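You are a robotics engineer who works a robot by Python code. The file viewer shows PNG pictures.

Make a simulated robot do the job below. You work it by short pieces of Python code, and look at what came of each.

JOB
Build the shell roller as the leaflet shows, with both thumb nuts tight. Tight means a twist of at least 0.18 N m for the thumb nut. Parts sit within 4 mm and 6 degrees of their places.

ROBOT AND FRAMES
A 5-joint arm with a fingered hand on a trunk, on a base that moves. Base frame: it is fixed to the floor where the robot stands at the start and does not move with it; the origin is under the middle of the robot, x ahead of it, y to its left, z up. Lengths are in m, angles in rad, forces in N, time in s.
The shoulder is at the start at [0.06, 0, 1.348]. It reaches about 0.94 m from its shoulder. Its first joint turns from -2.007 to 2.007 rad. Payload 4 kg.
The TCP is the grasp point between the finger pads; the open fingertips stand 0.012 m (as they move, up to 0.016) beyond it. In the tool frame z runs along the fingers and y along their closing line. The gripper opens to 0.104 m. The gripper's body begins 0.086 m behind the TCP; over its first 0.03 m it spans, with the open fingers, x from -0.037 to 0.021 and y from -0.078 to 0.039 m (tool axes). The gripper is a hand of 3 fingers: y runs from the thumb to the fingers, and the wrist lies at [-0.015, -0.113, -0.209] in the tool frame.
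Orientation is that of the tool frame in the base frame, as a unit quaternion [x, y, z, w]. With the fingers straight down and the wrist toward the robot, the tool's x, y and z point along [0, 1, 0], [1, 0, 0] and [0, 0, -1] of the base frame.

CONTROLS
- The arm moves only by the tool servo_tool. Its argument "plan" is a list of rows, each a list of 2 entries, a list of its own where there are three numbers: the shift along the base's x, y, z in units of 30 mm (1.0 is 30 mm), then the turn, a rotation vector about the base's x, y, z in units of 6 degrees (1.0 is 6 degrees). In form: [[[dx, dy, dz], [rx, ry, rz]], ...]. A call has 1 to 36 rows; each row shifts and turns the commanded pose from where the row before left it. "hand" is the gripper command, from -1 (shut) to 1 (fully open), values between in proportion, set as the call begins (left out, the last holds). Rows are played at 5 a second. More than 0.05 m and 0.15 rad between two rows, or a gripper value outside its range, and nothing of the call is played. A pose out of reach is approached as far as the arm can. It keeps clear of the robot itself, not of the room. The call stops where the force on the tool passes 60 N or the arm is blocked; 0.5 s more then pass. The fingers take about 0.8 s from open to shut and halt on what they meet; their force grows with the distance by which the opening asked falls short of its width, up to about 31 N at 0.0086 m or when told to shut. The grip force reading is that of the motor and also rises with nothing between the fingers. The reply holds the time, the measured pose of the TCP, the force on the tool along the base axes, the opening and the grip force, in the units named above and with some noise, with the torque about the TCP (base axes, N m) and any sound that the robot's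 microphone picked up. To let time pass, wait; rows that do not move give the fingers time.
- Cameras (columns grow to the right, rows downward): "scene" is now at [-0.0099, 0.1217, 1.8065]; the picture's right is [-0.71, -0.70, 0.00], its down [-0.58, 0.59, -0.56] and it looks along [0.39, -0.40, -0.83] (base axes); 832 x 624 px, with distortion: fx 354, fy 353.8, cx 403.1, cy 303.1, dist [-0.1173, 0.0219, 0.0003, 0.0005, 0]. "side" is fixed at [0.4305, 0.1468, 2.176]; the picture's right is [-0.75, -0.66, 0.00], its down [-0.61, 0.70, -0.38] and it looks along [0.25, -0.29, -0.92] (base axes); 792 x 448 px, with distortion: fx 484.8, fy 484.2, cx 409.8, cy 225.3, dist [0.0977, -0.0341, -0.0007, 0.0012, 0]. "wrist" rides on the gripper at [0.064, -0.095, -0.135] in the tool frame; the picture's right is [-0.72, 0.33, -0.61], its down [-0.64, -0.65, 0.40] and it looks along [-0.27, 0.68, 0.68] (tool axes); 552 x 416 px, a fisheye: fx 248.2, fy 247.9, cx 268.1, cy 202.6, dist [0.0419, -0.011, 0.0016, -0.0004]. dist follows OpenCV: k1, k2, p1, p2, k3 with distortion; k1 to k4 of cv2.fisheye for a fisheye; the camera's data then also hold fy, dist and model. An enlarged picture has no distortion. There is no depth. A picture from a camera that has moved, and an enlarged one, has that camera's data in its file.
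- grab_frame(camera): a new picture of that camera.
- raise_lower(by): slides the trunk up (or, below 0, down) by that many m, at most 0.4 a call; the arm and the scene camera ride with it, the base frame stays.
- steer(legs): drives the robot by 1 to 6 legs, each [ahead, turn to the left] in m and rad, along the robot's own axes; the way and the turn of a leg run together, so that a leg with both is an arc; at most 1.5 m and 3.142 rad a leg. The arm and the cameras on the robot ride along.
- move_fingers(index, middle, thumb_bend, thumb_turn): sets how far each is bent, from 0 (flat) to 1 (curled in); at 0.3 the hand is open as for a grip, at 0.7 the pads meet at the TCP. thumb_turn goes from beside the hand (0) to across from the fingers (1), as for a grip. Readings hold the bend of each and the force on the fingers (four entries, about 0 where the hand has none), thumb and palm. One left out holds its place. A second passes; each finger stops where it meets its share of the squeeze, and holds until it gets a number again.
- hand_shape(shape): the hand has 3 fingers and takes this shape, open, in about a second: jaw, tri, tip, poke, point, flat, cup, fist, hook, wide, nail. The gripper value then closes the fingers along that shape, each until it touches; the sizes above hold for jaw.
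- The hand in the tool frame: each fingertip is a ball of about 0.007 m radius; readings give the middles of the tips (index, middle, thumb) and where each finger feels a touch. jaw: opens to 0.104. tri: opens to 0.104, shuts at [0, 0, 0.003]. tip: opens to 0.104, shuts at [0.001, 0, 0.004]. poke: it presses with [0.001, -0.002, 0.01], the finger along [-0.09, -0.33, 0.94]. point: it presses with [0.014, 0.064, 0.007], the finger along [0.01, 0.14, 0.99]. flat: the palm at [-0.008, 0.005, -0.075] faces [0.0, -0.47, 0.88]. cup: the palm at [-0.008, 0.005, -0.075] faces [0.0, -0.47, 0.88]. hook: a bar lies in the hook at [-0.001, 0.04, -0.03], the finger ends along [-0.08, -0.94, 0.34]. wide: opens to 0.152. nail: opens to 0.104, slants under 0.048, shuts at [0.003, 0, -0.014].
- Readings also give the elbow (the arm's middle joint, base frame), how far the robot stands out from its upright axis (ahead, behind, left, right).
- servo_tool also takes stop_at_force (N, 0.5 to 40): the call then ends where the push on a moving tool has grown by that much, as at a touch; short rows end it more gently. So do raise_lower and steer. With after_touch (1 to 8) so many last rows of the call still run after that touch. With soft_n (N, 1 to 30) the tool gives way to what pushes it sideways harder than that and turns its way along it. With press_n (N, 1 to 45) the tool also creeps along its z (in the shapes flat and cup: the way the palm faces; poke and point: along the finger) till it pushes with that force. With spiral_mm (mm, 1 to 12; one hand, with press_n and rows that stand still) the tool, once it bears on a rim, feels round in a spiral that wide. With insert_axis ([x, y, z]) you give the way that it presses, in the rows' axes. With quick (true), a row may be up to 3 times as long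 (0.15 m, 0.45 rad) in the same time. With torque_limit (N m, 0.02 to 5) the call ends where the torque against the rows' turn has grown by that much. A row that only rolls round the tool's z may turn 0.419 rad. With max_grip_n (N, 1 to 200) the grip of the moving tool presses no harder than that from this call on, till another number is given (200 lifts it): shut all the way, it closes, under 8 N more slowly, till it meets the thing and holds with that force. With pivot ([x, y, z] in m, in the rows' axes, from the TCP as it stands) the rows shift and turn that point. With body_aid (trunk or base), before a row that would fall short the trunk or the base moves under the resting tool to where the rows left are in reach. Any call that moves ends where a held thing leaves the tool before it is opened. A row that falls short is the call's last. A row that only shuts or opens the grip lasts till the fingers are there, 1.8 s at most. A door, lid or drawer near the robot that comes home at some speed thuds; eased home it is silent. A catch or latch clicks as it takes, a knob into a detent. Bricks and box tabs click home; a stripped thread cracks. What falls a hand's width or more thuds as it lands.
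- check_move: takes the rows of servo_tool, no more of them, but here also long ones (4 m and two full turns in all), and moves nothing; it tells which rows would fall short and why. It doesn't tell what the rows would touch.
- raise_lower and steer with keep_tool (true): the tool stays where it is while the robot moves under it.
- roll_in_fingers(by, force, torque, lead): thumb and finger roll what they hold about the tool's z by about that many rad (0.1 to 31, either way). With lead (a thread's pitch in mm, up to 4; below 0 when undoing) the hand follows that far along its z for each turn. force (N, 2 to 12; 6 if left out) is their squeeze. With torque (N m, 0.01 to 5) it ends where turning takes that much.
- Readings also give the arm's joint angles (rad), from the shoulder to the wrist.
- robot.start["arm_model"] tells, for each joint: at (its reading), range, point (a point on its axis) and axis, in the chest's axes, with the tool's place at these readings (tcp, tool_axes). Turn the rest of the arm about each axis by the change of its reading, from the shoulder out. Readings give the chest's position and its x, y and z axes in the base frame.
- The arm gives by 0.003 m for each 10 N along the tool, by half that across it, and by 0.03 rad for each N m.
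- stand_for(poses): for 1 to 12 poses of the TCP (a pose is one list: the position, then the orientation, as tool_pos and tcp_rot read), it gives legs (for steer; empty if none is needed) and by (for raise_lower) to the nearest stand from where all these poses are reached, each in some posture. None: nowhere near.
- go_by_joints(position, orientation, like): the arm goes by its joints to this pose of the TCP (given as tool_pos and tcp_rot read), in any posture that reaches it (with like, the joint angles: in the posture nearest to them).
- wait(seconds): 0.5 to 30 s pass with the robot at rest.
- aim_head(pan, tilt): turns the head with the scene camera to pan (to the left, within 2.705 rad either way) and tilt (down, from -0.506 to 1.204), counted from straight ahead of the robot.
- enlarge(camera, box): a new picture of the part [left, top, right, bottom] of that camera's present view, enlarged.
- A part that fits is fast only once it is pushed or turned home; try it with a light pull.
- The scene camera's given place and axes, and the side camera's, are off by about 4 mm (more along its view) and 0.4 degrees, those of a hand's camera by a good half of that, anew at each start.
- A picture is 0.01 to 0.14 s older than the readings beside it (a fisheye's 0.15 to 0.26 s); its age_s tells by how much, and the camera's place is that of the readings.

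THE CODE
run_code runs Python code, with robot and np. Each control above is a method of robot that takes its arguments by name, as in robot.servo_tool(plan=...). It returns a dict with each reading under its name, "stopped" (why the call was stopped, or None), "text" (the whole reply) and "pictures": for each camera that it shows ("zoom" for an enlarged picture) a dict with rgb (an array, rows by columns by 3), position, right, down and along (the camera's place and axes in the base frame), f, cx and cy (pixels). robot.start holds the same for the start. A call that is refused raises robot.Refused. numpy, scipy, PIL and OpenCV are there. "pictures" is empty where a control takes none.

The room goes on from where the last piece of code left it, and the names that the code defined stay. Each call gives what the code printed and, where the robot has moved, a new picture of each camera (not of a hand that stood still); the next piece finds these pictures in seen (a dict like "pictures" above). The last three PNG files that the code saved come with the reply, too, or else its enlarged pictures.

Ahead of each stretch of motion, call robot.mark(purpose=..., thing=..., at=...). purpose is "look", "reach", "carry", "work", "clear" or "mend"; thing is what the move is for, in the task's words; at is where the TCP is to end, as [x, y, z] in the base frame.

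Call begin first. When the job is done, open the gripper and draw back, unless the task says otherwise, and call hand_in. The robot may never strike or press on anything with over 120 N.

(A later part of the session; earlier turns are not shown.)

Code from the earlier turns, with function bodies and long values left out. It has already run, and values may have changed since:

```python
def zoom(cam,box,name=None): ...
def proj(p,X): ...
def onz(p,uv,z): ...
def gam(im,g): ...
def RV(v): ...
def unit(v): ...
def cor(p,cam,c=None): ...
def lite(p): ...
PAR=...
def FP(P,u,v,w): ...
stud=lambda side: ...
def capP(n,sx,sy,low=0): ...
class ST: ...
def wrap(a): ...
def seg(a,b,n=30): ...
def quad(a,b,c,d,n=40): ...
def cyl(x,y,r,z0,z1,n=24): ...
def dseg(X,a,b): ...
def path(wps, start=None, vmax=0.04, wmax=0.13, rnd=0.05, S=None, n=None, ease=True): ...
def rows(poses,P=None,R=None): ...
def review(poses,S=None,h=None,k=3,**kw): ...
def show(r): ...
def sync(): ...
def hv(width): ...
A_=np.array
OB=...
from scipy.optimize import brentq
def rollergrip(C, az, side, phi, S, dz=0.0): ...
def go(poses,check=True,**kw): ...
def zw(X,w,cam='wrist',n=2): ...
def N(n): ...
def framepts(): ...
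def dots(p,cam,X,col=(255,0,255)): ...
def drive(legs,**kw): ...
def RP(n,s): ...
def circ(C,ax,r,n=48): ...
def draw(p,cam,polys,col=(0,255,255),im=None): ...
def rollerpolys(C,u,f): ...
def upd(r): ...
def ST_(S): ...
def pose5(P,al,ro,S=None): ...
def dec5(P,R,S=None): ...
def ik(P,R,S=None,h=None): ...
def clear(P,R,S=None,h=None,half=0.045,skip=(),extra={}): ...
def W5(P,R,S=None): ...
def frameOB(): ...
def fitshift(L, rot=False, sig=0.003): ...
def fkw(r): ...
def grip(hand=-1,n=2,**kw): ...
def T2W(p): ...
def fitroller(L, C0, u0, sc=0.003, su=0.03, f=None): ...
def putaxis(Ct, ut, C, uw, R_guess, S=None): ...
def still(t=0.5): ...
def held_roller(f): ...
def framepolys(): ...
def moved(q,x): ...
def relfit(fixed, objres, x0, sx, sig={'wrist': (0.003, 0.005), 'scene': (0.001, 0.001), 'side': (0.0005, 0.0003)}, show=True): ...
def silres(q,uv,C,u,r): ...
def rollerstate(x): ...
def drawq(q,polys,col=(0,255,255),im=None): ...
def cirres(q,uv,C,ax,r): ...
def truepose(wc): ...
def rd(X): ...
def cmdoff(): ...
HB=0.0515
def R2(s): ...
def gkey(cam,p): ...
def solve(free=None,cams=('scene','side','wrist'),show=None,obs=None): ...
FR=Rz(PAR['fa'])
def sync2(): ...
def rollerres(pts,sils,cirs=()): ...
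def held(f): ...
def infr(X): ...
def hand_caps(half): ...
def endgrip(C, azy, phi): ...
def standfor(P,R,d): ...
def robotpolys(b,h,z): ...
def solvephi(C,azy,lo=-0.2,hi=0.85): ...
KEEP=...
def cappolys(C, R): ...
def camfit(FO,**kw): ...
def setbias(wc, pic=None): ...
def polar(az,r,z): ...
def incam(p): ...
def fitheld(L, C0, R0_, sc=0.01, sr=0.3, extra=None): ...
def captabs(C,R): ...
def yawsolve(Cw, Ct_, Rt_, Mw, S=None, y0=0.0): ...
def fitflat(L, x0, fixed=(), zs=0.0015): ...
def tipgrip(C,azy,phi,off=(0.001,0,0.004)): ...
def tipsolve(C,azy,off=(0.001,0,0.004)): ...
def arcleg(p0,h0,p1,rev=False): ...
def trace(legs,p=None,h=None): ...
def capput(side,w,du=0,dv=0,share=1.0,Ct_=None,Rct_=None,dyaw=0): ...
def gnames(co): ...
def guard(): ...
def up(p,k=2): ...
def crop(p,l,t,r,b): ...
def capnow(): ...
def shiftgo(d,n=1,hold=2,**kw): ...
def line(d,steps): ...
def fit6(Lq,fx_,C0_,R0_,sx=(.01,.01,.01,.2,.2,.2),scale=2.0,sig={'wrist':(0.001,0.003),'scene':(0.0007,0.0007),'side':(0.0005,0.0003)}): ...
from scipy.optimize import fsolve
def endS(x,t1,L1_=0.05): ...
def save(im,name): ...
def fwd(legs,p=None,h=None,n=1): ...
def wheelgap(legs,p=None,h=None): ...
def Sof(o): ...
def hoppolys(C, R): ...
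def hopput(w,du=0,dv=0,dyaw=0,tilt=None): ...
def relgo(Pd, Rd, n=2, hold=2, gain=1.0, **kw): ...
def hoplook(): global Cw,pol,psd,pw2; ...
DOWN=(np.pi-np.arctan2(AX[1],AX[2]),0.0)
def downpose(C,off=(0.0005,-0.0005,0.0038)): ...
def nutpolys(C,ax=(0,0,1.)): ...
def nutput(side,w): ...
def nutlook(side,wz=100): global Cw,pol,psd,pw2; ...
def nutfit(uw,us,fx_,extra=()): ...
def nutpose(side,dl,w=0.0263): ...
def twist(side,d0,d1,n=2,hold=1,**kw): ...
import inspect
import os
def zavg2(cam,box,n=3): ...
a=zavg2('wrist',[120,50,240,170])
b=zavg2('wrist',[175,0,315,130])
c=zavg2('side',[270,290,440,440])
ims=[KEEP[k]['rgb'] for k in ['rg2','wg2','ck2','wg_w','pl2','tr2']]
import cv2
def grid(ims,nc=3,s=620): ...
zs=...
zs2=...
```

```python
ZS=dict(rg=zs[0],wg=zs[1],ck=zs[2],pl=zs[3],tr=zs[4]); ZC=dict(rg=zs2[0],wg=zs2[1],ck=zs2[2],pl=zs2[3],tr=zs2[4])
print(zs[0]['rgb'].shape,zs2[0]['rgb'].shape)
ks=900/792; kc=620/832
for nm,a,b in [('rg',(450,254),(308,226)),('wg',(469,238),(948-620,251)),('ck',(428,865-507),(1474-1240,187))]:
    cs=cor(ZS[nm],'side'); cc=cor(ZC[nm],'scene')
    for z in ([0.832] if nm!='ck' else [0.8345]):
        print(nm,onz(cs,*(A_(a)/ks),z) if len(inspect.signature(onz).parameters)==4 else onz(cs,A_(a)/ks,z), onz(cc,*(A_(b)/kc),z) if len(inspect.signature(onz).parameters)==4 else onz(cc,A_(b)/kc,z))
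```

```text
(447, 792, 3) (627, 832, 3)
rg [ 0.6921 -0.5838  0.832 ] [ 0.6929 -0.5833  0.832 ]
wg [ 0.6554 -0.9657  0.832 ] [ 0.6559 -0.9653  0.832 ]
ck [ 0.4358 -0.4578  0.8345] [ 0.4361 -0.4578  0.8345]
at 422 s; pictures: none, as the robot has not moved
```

```python
Z_=A_([0,0,1.])
def gearpolys(C,ax,rt,rr):
    # C: centre of the flat (inner) face, ax toward the hub
    ax=unit(ax); return [circ(C,ax,rt),circ(C+0.010*ax,ax,rt),circ(C+0.010*ax,ax,rr),circ(C+0.010*ax,ax,0.011),circ(C+0.015*ax,ax,0.011),circ(C+0.015*ax,ax,0.0053)]
RG=A_([0.6924,-0.5836,0.817]); WG=A_([0.6556,-0.9655,0.817]); CK=A_([0.4359,-0.4578,0.817])
ckd=unit(A_([0.4587-0.4359,-0.5127+0.4578,0])); print(np.degrees(np.arctan2(ckd[1],ckd[0])),np.hypot(0.4587-0.4359,-0.5127+0.4578))
def crankpolys(C,ax,d):
    s=np.cross(ax,d); Hh=C+0.06*d
    arm=lambda h: A_([C+0.008*d+0.008*s,Hh+0.008*d+0.008*s,Hh+0.008*d-0.008*s,C+0.008*d-0.008*s])+h*ax
    return [circ(C,ax,0.0115),circ(C+0.0175*ax,ax,0.0115),circ(C+0.0175*ax,ax,0.0053),circ(Hh+0.056*ax,ax,0.0055),circ(Hh+0.03*ax,ax,0.0085),arm(0.006)]
ims=[draw(up(ZS['rg']),'side',gearpolys(RG,Z_,0.019,0.015)),draw(up(ZS['wg']),'side',gearpolys(WG,Z_,0.029,0.025)),draw(up(ZS['ck']),'side',crankpolys(CK,Z_,ckd))]
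ims=[i[150:800,500:1150] if k<2 else i[0:894,400:1294] for k,i in enumerate(ims)]
ims+=[draw(up(ZC['rg']),'scene',gearpolys(RG,Z_,0.019,0.015))[200:1100,400:1300],draw(up(ZC['wg']),'scene',gearpolys(WG,Z_,0.029,0.025))[200:1100,350:1250],draw(up(ZC['ck']),'scene',crankpolys(CK,Z_,ckd))[200:1100,420:1320]]
save(grid(ims),'a.png')
```

```text
-67.44686147308924 0.059446194159088146
at 422 s; pictures: a.png
```

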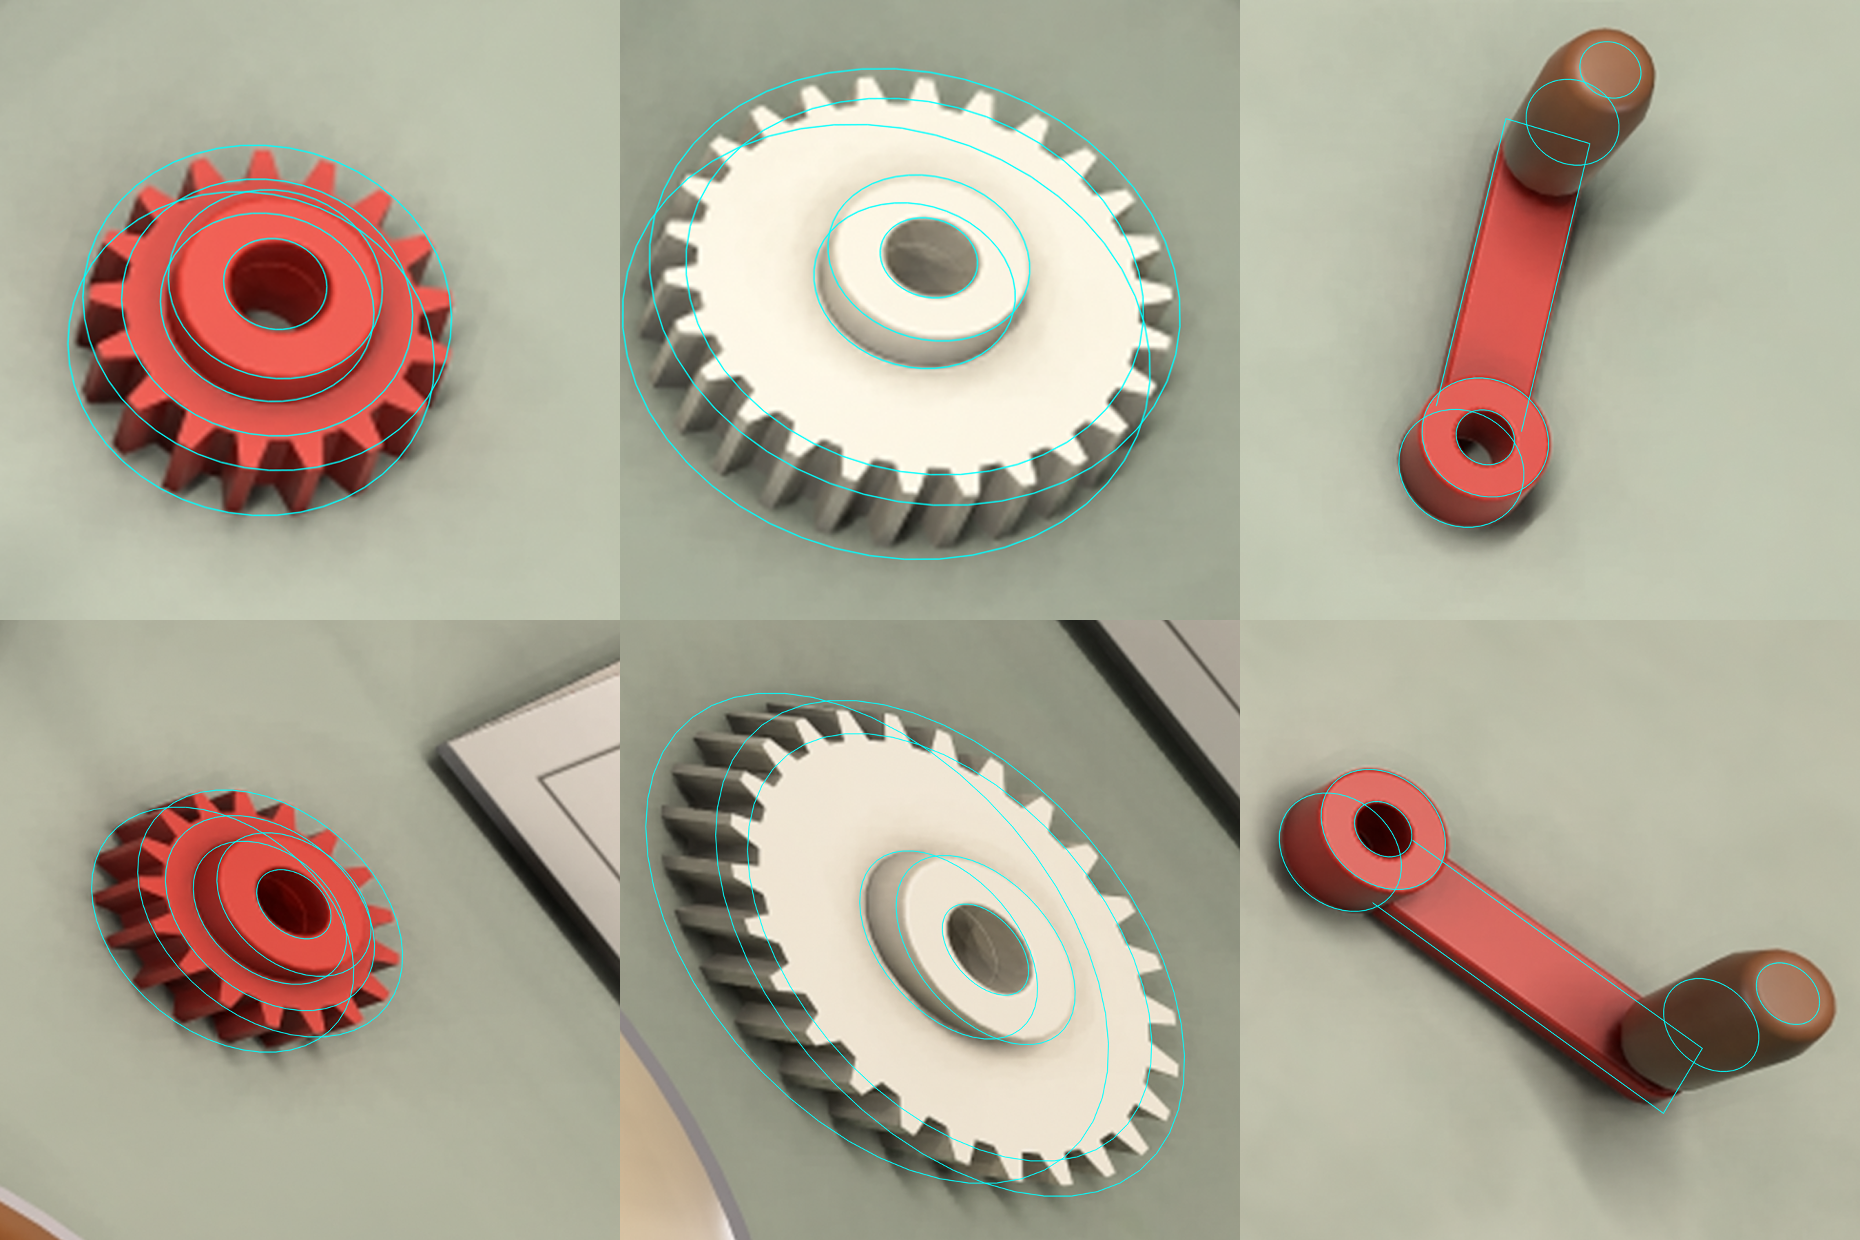

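```python
U_,V_,W_=FR[:,0],FR[:,1],FR[:,2]
print(FR)
def shaftpose(Ct,u,v,S=None,ut=(0,0,1.),sgn=-1,dw=0.0,du=0.0):
    # tool pose with tool point Ct on the roller axis u at v, tool axis ut along +v; the spin is what the arm allows
    C=FP(PAR,u+du,v,-0.0165+dw); ut=unit(A_(ut))
    def mk(psi):
        y=np.cos(psi)*U_+np.sin(psi)*W_; R=np.c_[np.cross(y,V_),y,V_]
        ax=np.cross(ut,[0,0,1.]); 
        if np.linalg.norm(ax)>1e-9: R=R@RV(unit(ax)*np.arcsin(np.linalg.norm(ax)))
        return C-R@A_(Ct),R
    ts=np.linspace(0.0,1.5,76)*sgn; e=[dec5(*mk(t),S)[3] for t in ts]
    c=[i for i in range(75) if e[i]*e[i+1]<=0]
    if not c: return None
    psi=brentq(lambda t:dec5(*mk(t),S)[3],ts[c[-1]],ts[c[-1]+1]); return mk(psi)+(psi,)
def pickpose(C,Ct,S=None):
    R=pose5(C,*DOWN,S); P_=C-R@A_(Ct); R=pose5(P_,*DOWN,S); return C-R@A_(Ct),R
OB['wg']=np.r_[circ(WG+[0,0,0.01],Z_,0.028,16),circ(WG,Z_,0.028,16)]
Cg=A_([-0.002,0,0.012])
for S in [A_([0.223,-0.852,1.348]),A_([0.21,-0.88,1.348]),A_([0.20,-0.90,1.348])]:
    print('S',S)
    for nm,u,C in [('rg',0.0215,RG),('wg',-0.0215,WG)]:
        P_,R_=pickpose(C,Cg,S); print(' pick',nm,np.degrees(ik(P_,R_,S,0)[0]).round(0),ik(P_,R_,S,0)[3].round(3),clear(P_,R_,S,0,half=0.034 if nm=='rg' else 0.042,skip=(nm,'table'))[:4])
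        for v in [-0.0725,-0.11]:
            P_,R_,psi=shaftpose(Cg,u,v,S); print(' put',nm,v,'psi %.1f'%np.degrees(psi),np.degrees(ik(P_,R_,S,0)[0]).round(0),ik(P_,R_,S,0)[3].round(3),clear(P_,R_,S,0,half=0.03 if nm=='rg' else 0.04)[:5])
cs=cor(seen['scene'],'scene'); print(onz(cs,[(247,540),(240,500),(235,615),(290,440)],0.03))
```

```text
[[ 0.9993  0.0364  0.    ]
 [-0.0364  0.9993 -0.    ]
 [-0.      0.      1.    ]]
S [ 0.223 -0.852  1.348]
 pick rg [-28.  78.  94. -29.   0.] 0.528 [(0.008, 'snack', 'f2t'), (0.031, 'pots', 'thumbb'), (0.046, 'rods', 'f1'), (0.082, 'handle', 'neck')]
 put rg -0.0725 psi -55.7 [-65.  84.  90. -54. 140.] 0.544 [(0.004, 'caps', 'thumb'), (0.004, 'frame', 'f1t'), (0.007, 'nuts', 'thumb'), (0.029, 'table', 'f2'), (0.033, 'pots', 'f1')]
 put rg -0.11 psi -52.7 [-63.  83.  96. -61. 136.] 0.519 [(0.03, 'pots', 'f1'), (0.031, 'table', 'f2'), (0.038, 'nuts', 'thumb'), (0.039, 'caps', 'thumb'), (0.041, 'frame', 'f1t')]
 pick wg [ 16.  76. 111. -44.   0.] 0.455 [(0.003, 'snack', 'f1'), (0.012, 'pots', 'thumbb'), (0.064, 'handle', 'cam'), (0.094, 'plunger', 'cam')]
 put wg -0.0725 psi -63.0 [-69.  82.  94. -53. 147.] 0.53 [(0.004, 'frame', 'f1t'), (0.006, 'caps', 'thumb'), (0.021, 'nuts', 'thumb'), (0.025, 'table', 'f2'), (0.064, 'hopper', 'thumb')]
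 put wg -0.11 psi -60.7 [-68.  81. 100. -60. 145.] 0.504 [(0.026, 'table', 'f2'), (0.041, 'frame', 'f1t'), (0.042, 'caps', 'thumb'), (0.048, 'nuts', 'thumb'), (0.079, 'pots', 'f1')]
S [ 0.21  -0.88   1.348]
 pick rg [-30.  79.  89. -25.   0.] 0.548 [(0.008, 'snack', 'f2t'), (0.032, 'pots', 'thumbb'), (0.044, 'rods', 'f1'), (0.081, 'handle', 'neck')]
 put rg -0.0725 psi -55.8 [-65.  85.  83. -49. 140.] 0.568 [(0.004, 'caps', 'thumb'), (0.004, 'frame', 'f1t'), (0.007, 'nuts', 'thumb'), (0.029, 'table', 'f2'), (0.033, 'pots', 'f1')]
 put rg -0.11 psi -52.9 [-63.  84.  90. -56. 137.] 0.542 [(0.03, 'pots', 'f1'), (0.031, 'table', 'f2'), (0.038, 'nuts', 'thumb'), (0.039, 'caps', 'thumb'), (0.041, 'frame', 'f1t')]
 pick wg [ 13.  76. 110. -43.   0.] 0.46 [(0.003, 'snack', 'f1'), (0.011, 'pots', 'thumbb'), (0.069, 'handle', 'cam'), (0.098, 'plunger', 'cam')]
 put wg -0.0725 psi -62.6 [-69.  83.  87. -48. 147.] 0.554 [(0.004, 'frame', 'f1t'), (0.006, 'caps', 'thumb'), (0.021, 'nuts', 'thumb'), (0.025, 'table', 'f2'), (0.064, 'hopper', 'thumb')]
 put wg -0.11 psi -60.5 [-68.  82.  94. -55. 145.] 0.527 [(0.026, 'table', 'f2'), (0.041, 'frame', 'f1t'), (0.042, 'caps', 'thumb'), (0.048, 'nuts', 'thumb'), (0.078, 'pots', 'f1')]
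S [ 0.2   -0.9    1.348]
 pick rg [-31.  80.  84. -22.   0.] 0.564 [(0.009, 'snack', 'f2t'), (0.032, 'pots', 'thumbb'), (0.043, 'rods', 'f1'), (0.081, 'handle', 'neck')]
 put rg -0.0725 psi -55.7 [-65.  86.  78. -45. 139.] 0.586 [(0.004, 'caps', 'thumb'), (0.004, 'frame', 'f1t'), (0.007, 'nuts', 'thumb'), (0.029, 'table', 'f2'), (0.033, 'pots', 'f1')]
 put rg -0.11 psi -52.9 [-63.  85.  86. -52. 137.] 0.56 [(0.03, 'pots', 'f1'), (0.031, 'table', 'f2'), (0.038, 'nuts', 'thumb'), (0.039, 'caps', 'thumb'), (0.041, 'frame', 'f1t')]
 pick wg [ 10.  76. 109. -42.   0.] 0.465 [(0.003, 'snack', 'f1'), (0.011, 'pots', 'thumbb'), (0.073, 'handle', 'cam'), (0.102, 'plunger', 'cam')]
 put wg -0.0725 psi -62.3 [-69.  84.  82. -45. 147.] 0.572 [(0.004, 'frame', 'f1t'), (0.006, 'caps', 'thumb'), (0.022, 'nuts', 'thumb'), (0.026, 'table', 'f2'), (0.064, 'hopper', 'thumb')]
 put wg -0.11 psi -60.2 [-67.  83.  90. -51. 144.] 0.544 [(0.026, 'table', 'f2'), (0.041, 'frame', 'f1t'), (0.042, 'caps', 'thumb'), (0.048, 'nuts', 'thumb'), (0.078, 'pots', 'f1')]
[[-0.878  -0.3958  0.03  ]
 [-0.8562 -0.2238  0.03  ]
 [-1.0206 -0.651   0.03  ]
 [-0.5495 -0.0673  0.03  ]]
at 422 s; pictures: none, as the robot has not moved
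```

```python
zs1=zw(A_((0.60,-0.95,0.84)),130,'side',3); zc1=zw(A_((0.60,-0.95,0.84)),130,'scene',3)
pots=OB['pots']; sel=pots[np.hypot(pots[:,0]-0.56,pots[:,1]+0.94)<0.075]; print(sel.min(0),sel.max(0))
sn=OB['snack']; print(sn[sn[:,2]<0.83].round(3)[[0,-1]],len(sn))
def dotsim(p,cam,X,col,im=None):
    im=p['rgb'].copy() if im is None else im
    for u,v in np.atleast_2d(proj(cor(p,cam),X)):
        if abs(u)<5000 and abs(v)<5000: cv2.circle(im,(int(round(u)),int(round(v))),2,col,-1)
    return im
a=dotsim(up(zs1),'side',np.r_[pots,sn,OB['handle']],(255,0,255)); b=dotsim(up(zc1),'scene',np.r_[pots,sn,OB['handle']],(255,0,255))
save(a,'a.png'); save(b,'b.png')
```

```text
[ 0.5095 -0.995   0.817 ] [ 0.585 -0.875  0.872]
[[ 0.742 -0.58   0.82 ]
 [ 0.714 -0.995  0.829]] 3600
at 422 s; pictures: a.png, b.png
```

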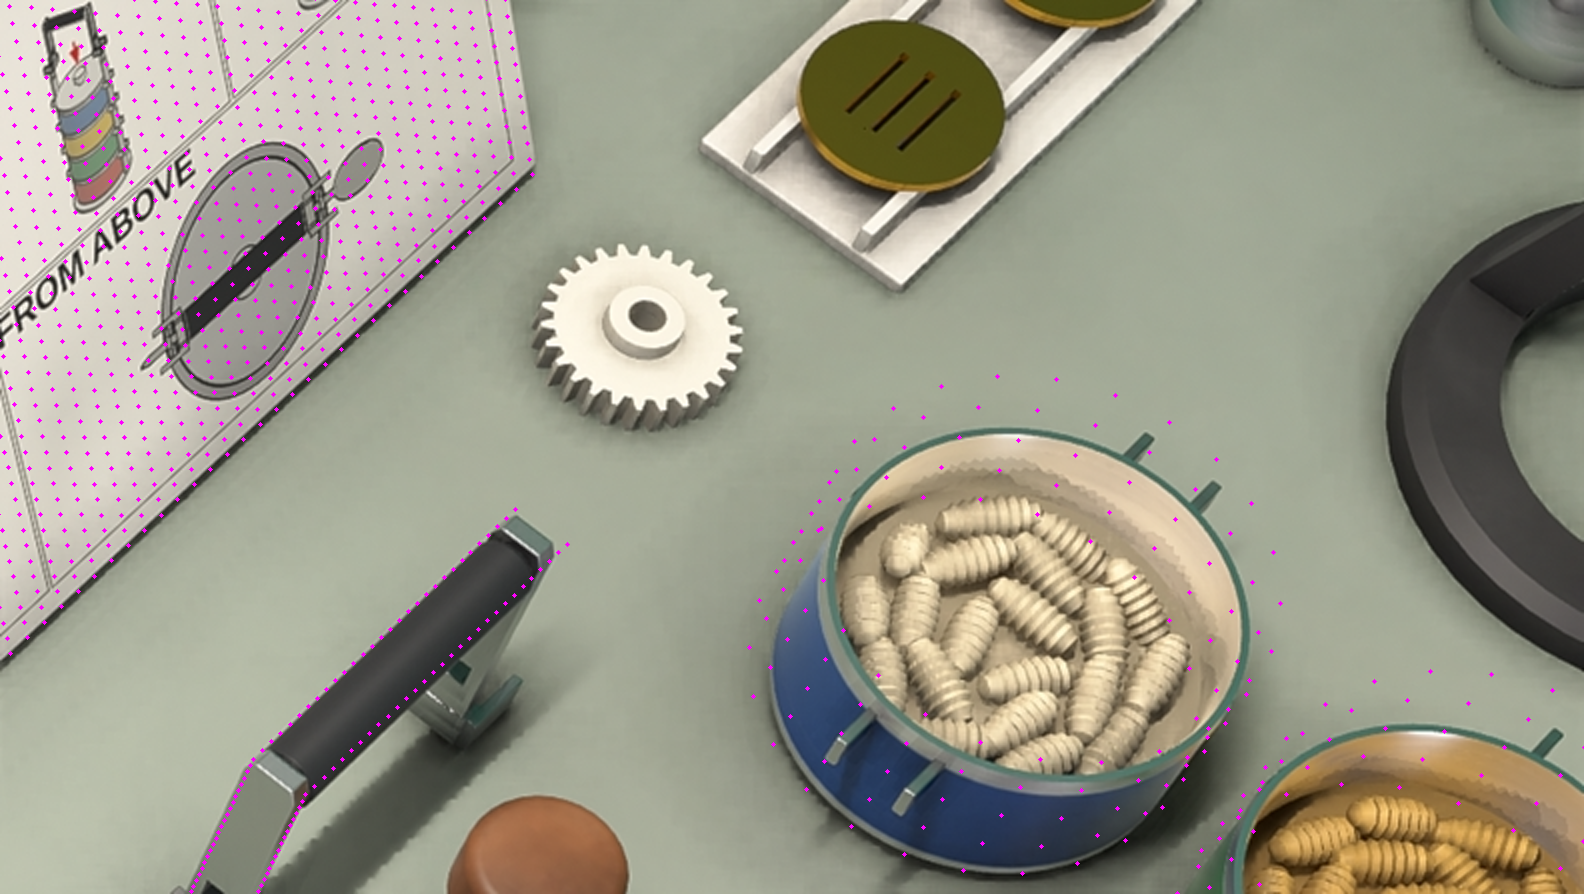

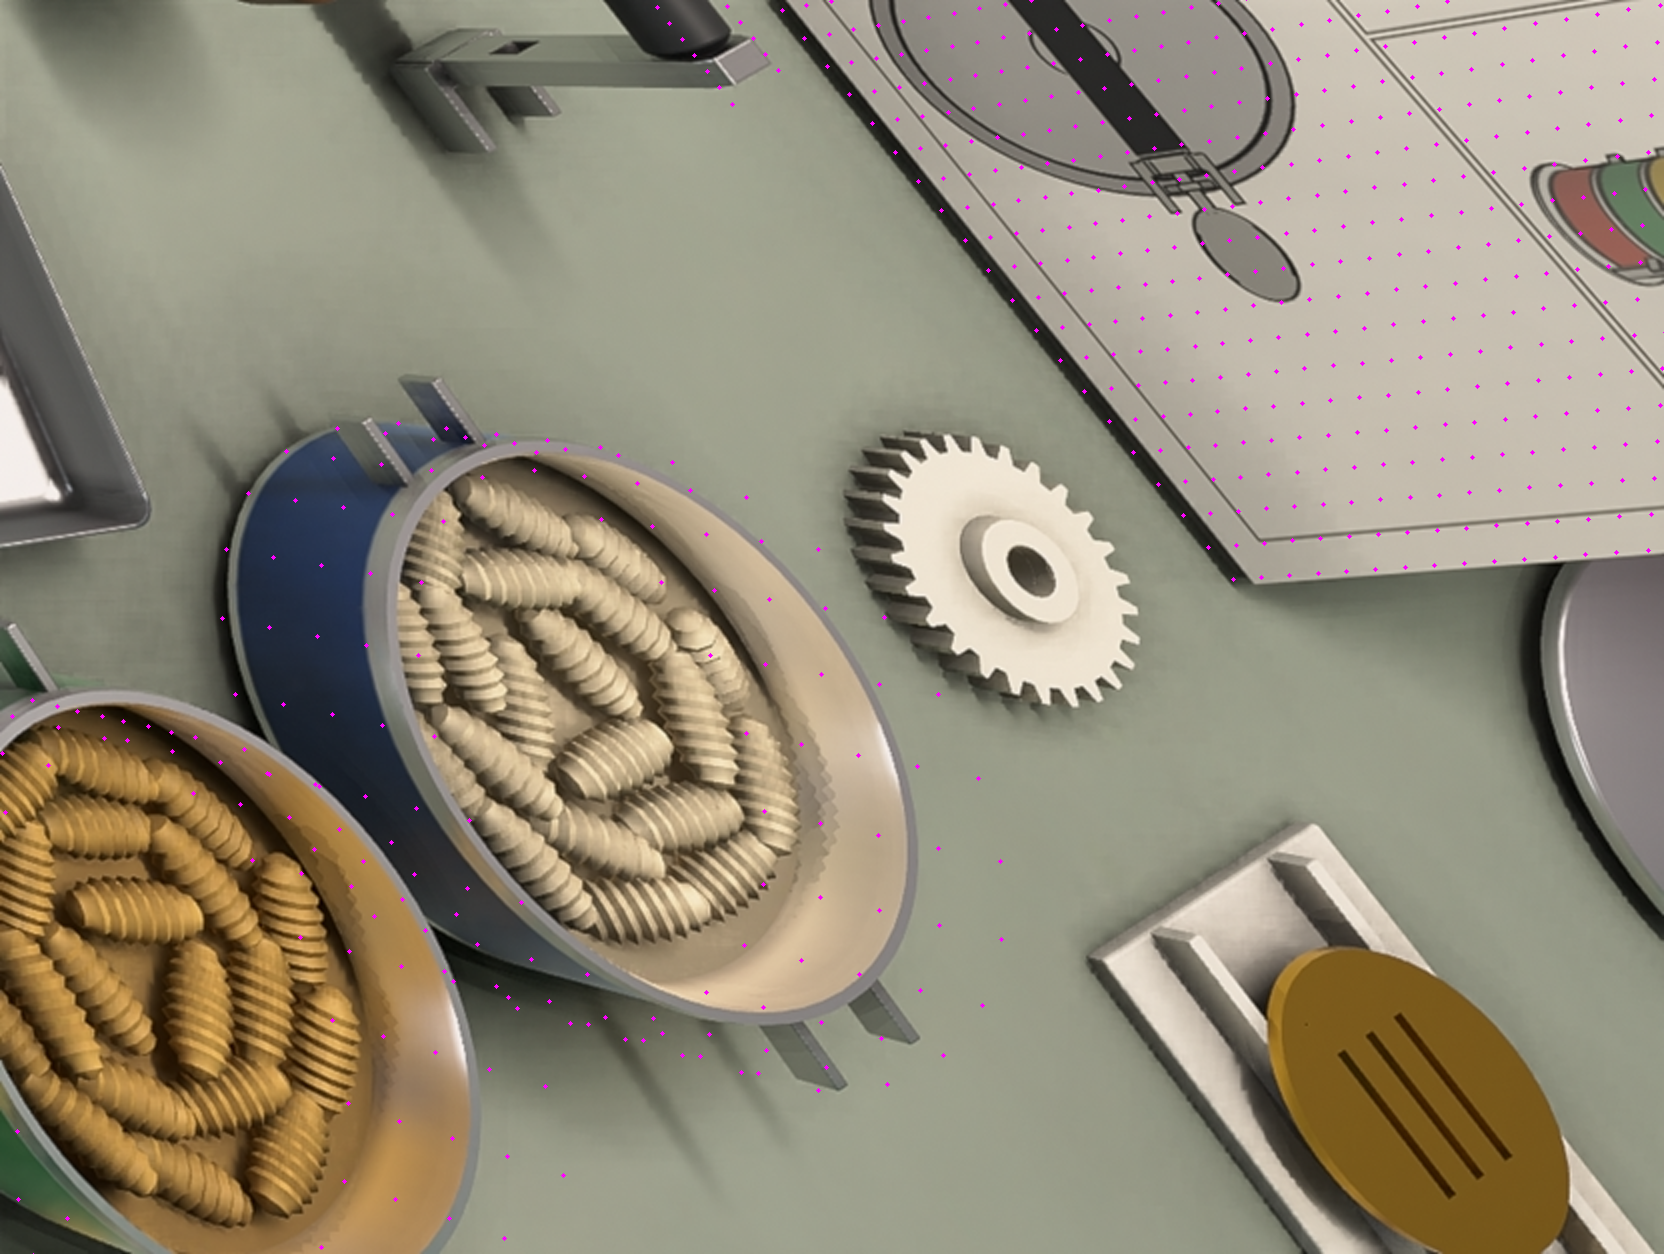

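```python
pk=OB['pots']; m=np.hypot(pk[:,0]-0.525,pk[:,1]+0.935)<0.065; print(m.sum())
hE=np.radians(8); SE=A_([0.235,-0.82]); cE=SE-0.06*A_([np.cos(hE),np.sin(hE)])
t1=np.radians(12)
def legsE(x): return [[float(x[0]),float(t1)],[float(x[1]),float(hE-ST.h-t1)]]
x=fsolve(lambda x:fwd(legsE(x))[-1,:2]-cE,[-0.5,0.2]); LG=legsE(x); print(LG,fwd(LG),wheelgap(LG))
azr=np.arctan2(RG[1]-SE[1],RG[0]-SE[0])-hE+ST.h
Pt=np.r_[ST.S[:2]+0.44*A_([np.cos(azr),np.sin(azr)]),1.09]; print(np.degrees(azr),Pt)
sync2(); w0=W5(ST.cP,ST.cR)
az0=np.arctan2(ST.P[1]-ST.S[1],ST.P[0]-ST.S[0])
wps=[(ST.cP+[0,0,0.05],w0[1],w0[2])]+[(np.r_[ST.S[:2]+r_*A_([np.cos(a_),np.sin(a_)]),z_],DOWN[0],0.0) for a_,r_,z_ in [(az0+0.12,0.49,1.07),(az0+0.5*(azr-az0),0.45,1.09),(az0+0.78*(azr-az0),0.445,1.09)]]+[(Pt,DOWN[0],0.0)]
ps=path(wps); print(len(ps)); review(ps,half=0.028)
```

```text
120
[[-0.5422364650842113, 0.20943951023931956], [0.21382293891397983, -1.6322096947072817]] [[ 0.0655 -0.9842  1.7718]
 [ 0.1756 -0.8284  0.1396]] (array([0.053, 0.14 ]), array([0.131, 0.183]))
108.85019767981683 [-0.1283  0.0309  1.09  ]
21
21 rows; clear [(0.016, 'caps', 'f1t', 0), (0.019, 'frame', 'thumb', 0), (0.025, 'hopper', 'thumb', 0)]
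 q min [-0.3   0.49  1.99 -0.43 -0.    0.33] max [ 1.07  0.94  2.38 -0.34  0.13  0.44]
at 422 s; pictures: scene, wrist, side
```

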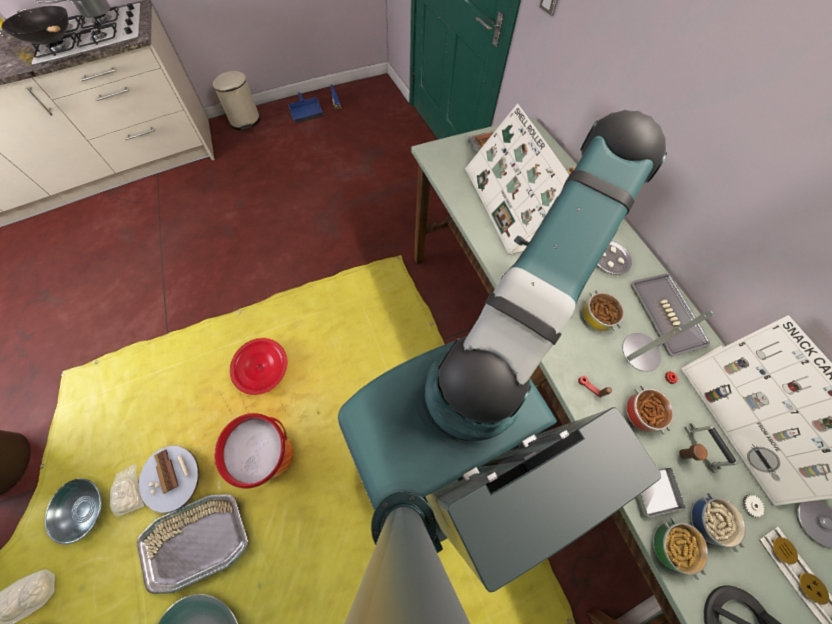

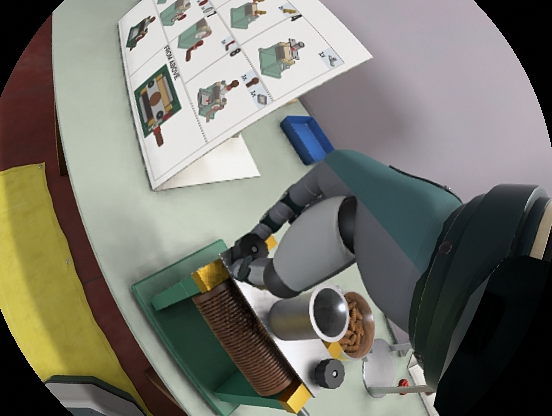

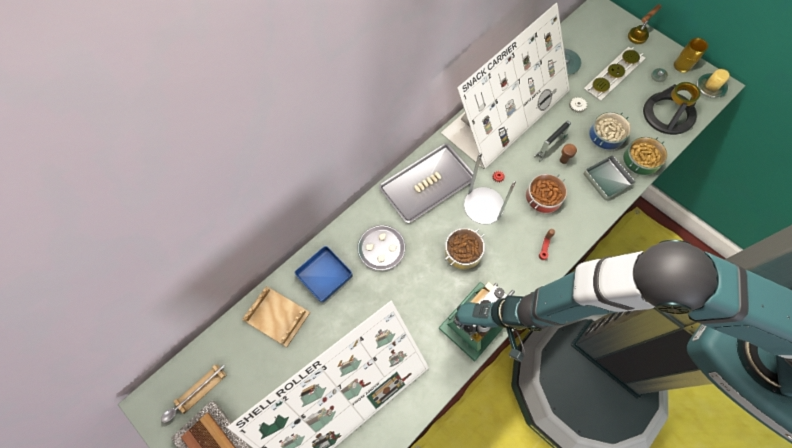

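```python
robot.mark(purpose='clear',thing='second thumb nut',at=[float(x) for x in Pt])
grip(hv(0.040),1,max_grip_n=16)
r=go(ps)
zL=zw(FP(PAR,0,0,0.0),110,'side',3)
save(draw(up(zL),'side',framepolys(PAR) if len(inspect.signature(framepolys).parameters)>=1 else framepolys()),'a.png')
```

```text
t 423.8 stop None P [ 0.4691 -0.1217  0.9621] dP mm [0.9 0.1 2.2] dR deg [ 0.15  0.05 -0.41] F [-0.1, 0.1, -0.2] T [-0.02, 0.01, 0.02] w 0.0403 gf 0.0 ff [0.1, 0.0, 0.0, 0.0, 0.0, 0.1]
{'mean force': [-0.25, 0.4, -0.71], "joints allow a turn about the tool's z of": [0.0, 0.0], 'stops so far': 1}
tips [[0.0, 0.0269, 0.0037], [-0.0093, -0.0043, -0.0479], [0.0009, -0.0281, 0.0023]] bend [0.54, 0.93, 0.54, 1.0]
t 428.4 stop None P [-0.1276  0.0309  1.0911] dP mm [0.7 0.  1.1] dR deg [ 0.1   0.23 -0.55] F [0.2, 0.8, 0.2] T [0.02, 0.0, 0.0] w 0.0403 gf 0.1 ff [0.0, 0.0, 0.1, 0.1, 0.0, 0.1]
{"joints allow a turn about the tool's z of": [0.0, 0.0], 'stops so far': 1}
at 428 s; pictures: scene, wrist, side, a.png
```

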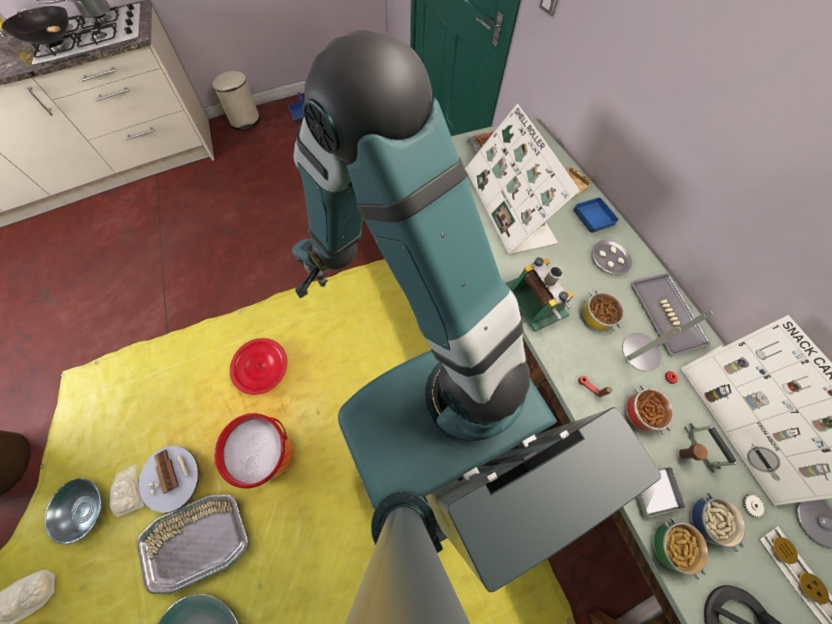

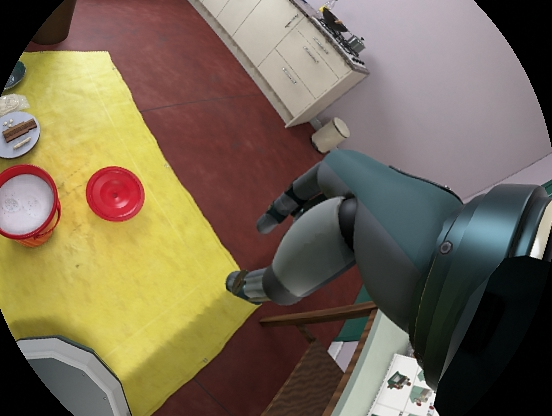

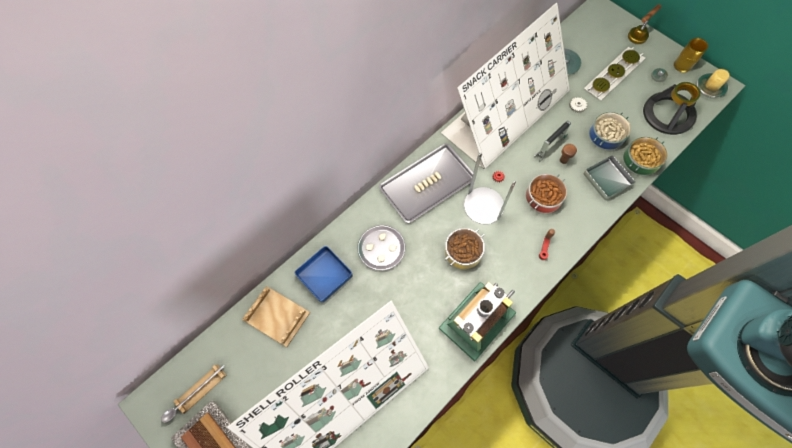

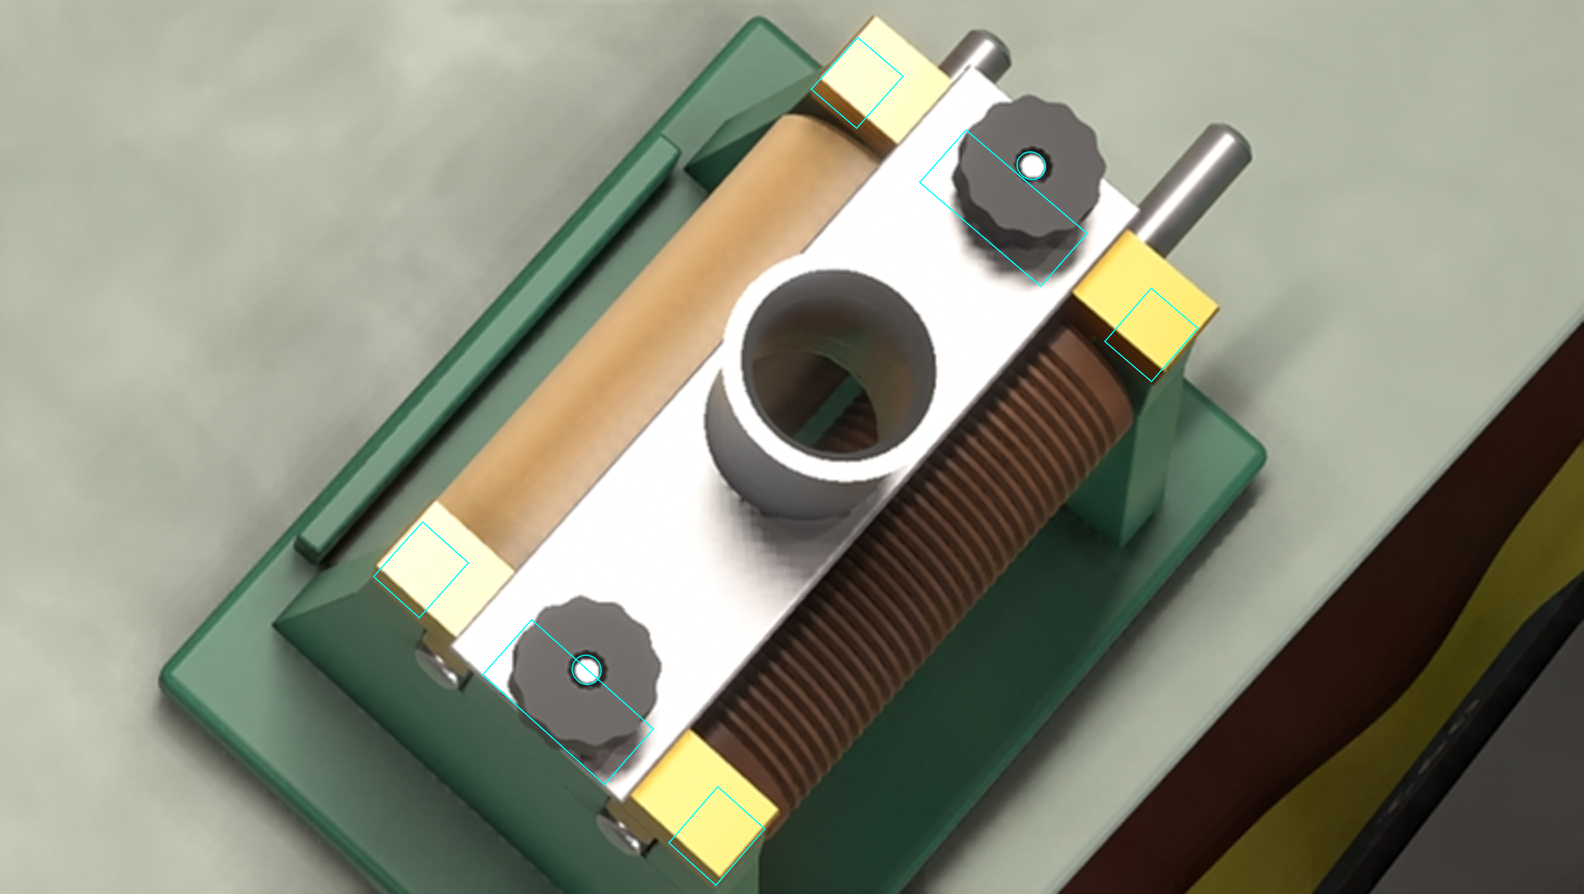

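```python
zS=zw(FP(PAR,0,-0.085,-0.0165),46,'side',4); zC=zw(FP(PAR,0,-0.085,-0.0165),46,'scene',4)
def shaftpolys(vr=-0.088,vf=-0.105,dw=0,du=(0,0)):
    out=[]
    for u,v in [(0.0215+du[0],vr),(-0.0215+du[1],vf)]:
        out+=[circ(FP(PAR,u,v,-0.0165+dw),V_,0.004),circ(FP(PAR,u,v+0.001,-0.0165+dw),V_,0.005),circ(FP(PAR,u,-0.072,-0.0165+dw),V_,0.005)]
    return out
save(draw(up(zS),'side',shaftpolys()),'a.png'); save(draw(up(zC),'scene',shaftpolys()),'b.png')
save(gam(zavg2('wrist',[230,280,430,415])['rgb'],0.7),'c.png')
KEEP['frame_s']=zL; KEEP['frame_c']=zw(FP(PAR,0,0,-0.04),100,'scene',3); KEEP['sh_s']=zS; KEEP['sh_c']=zC
```

```text
at 428 s; pictures: a.png, b.png, c.png
```

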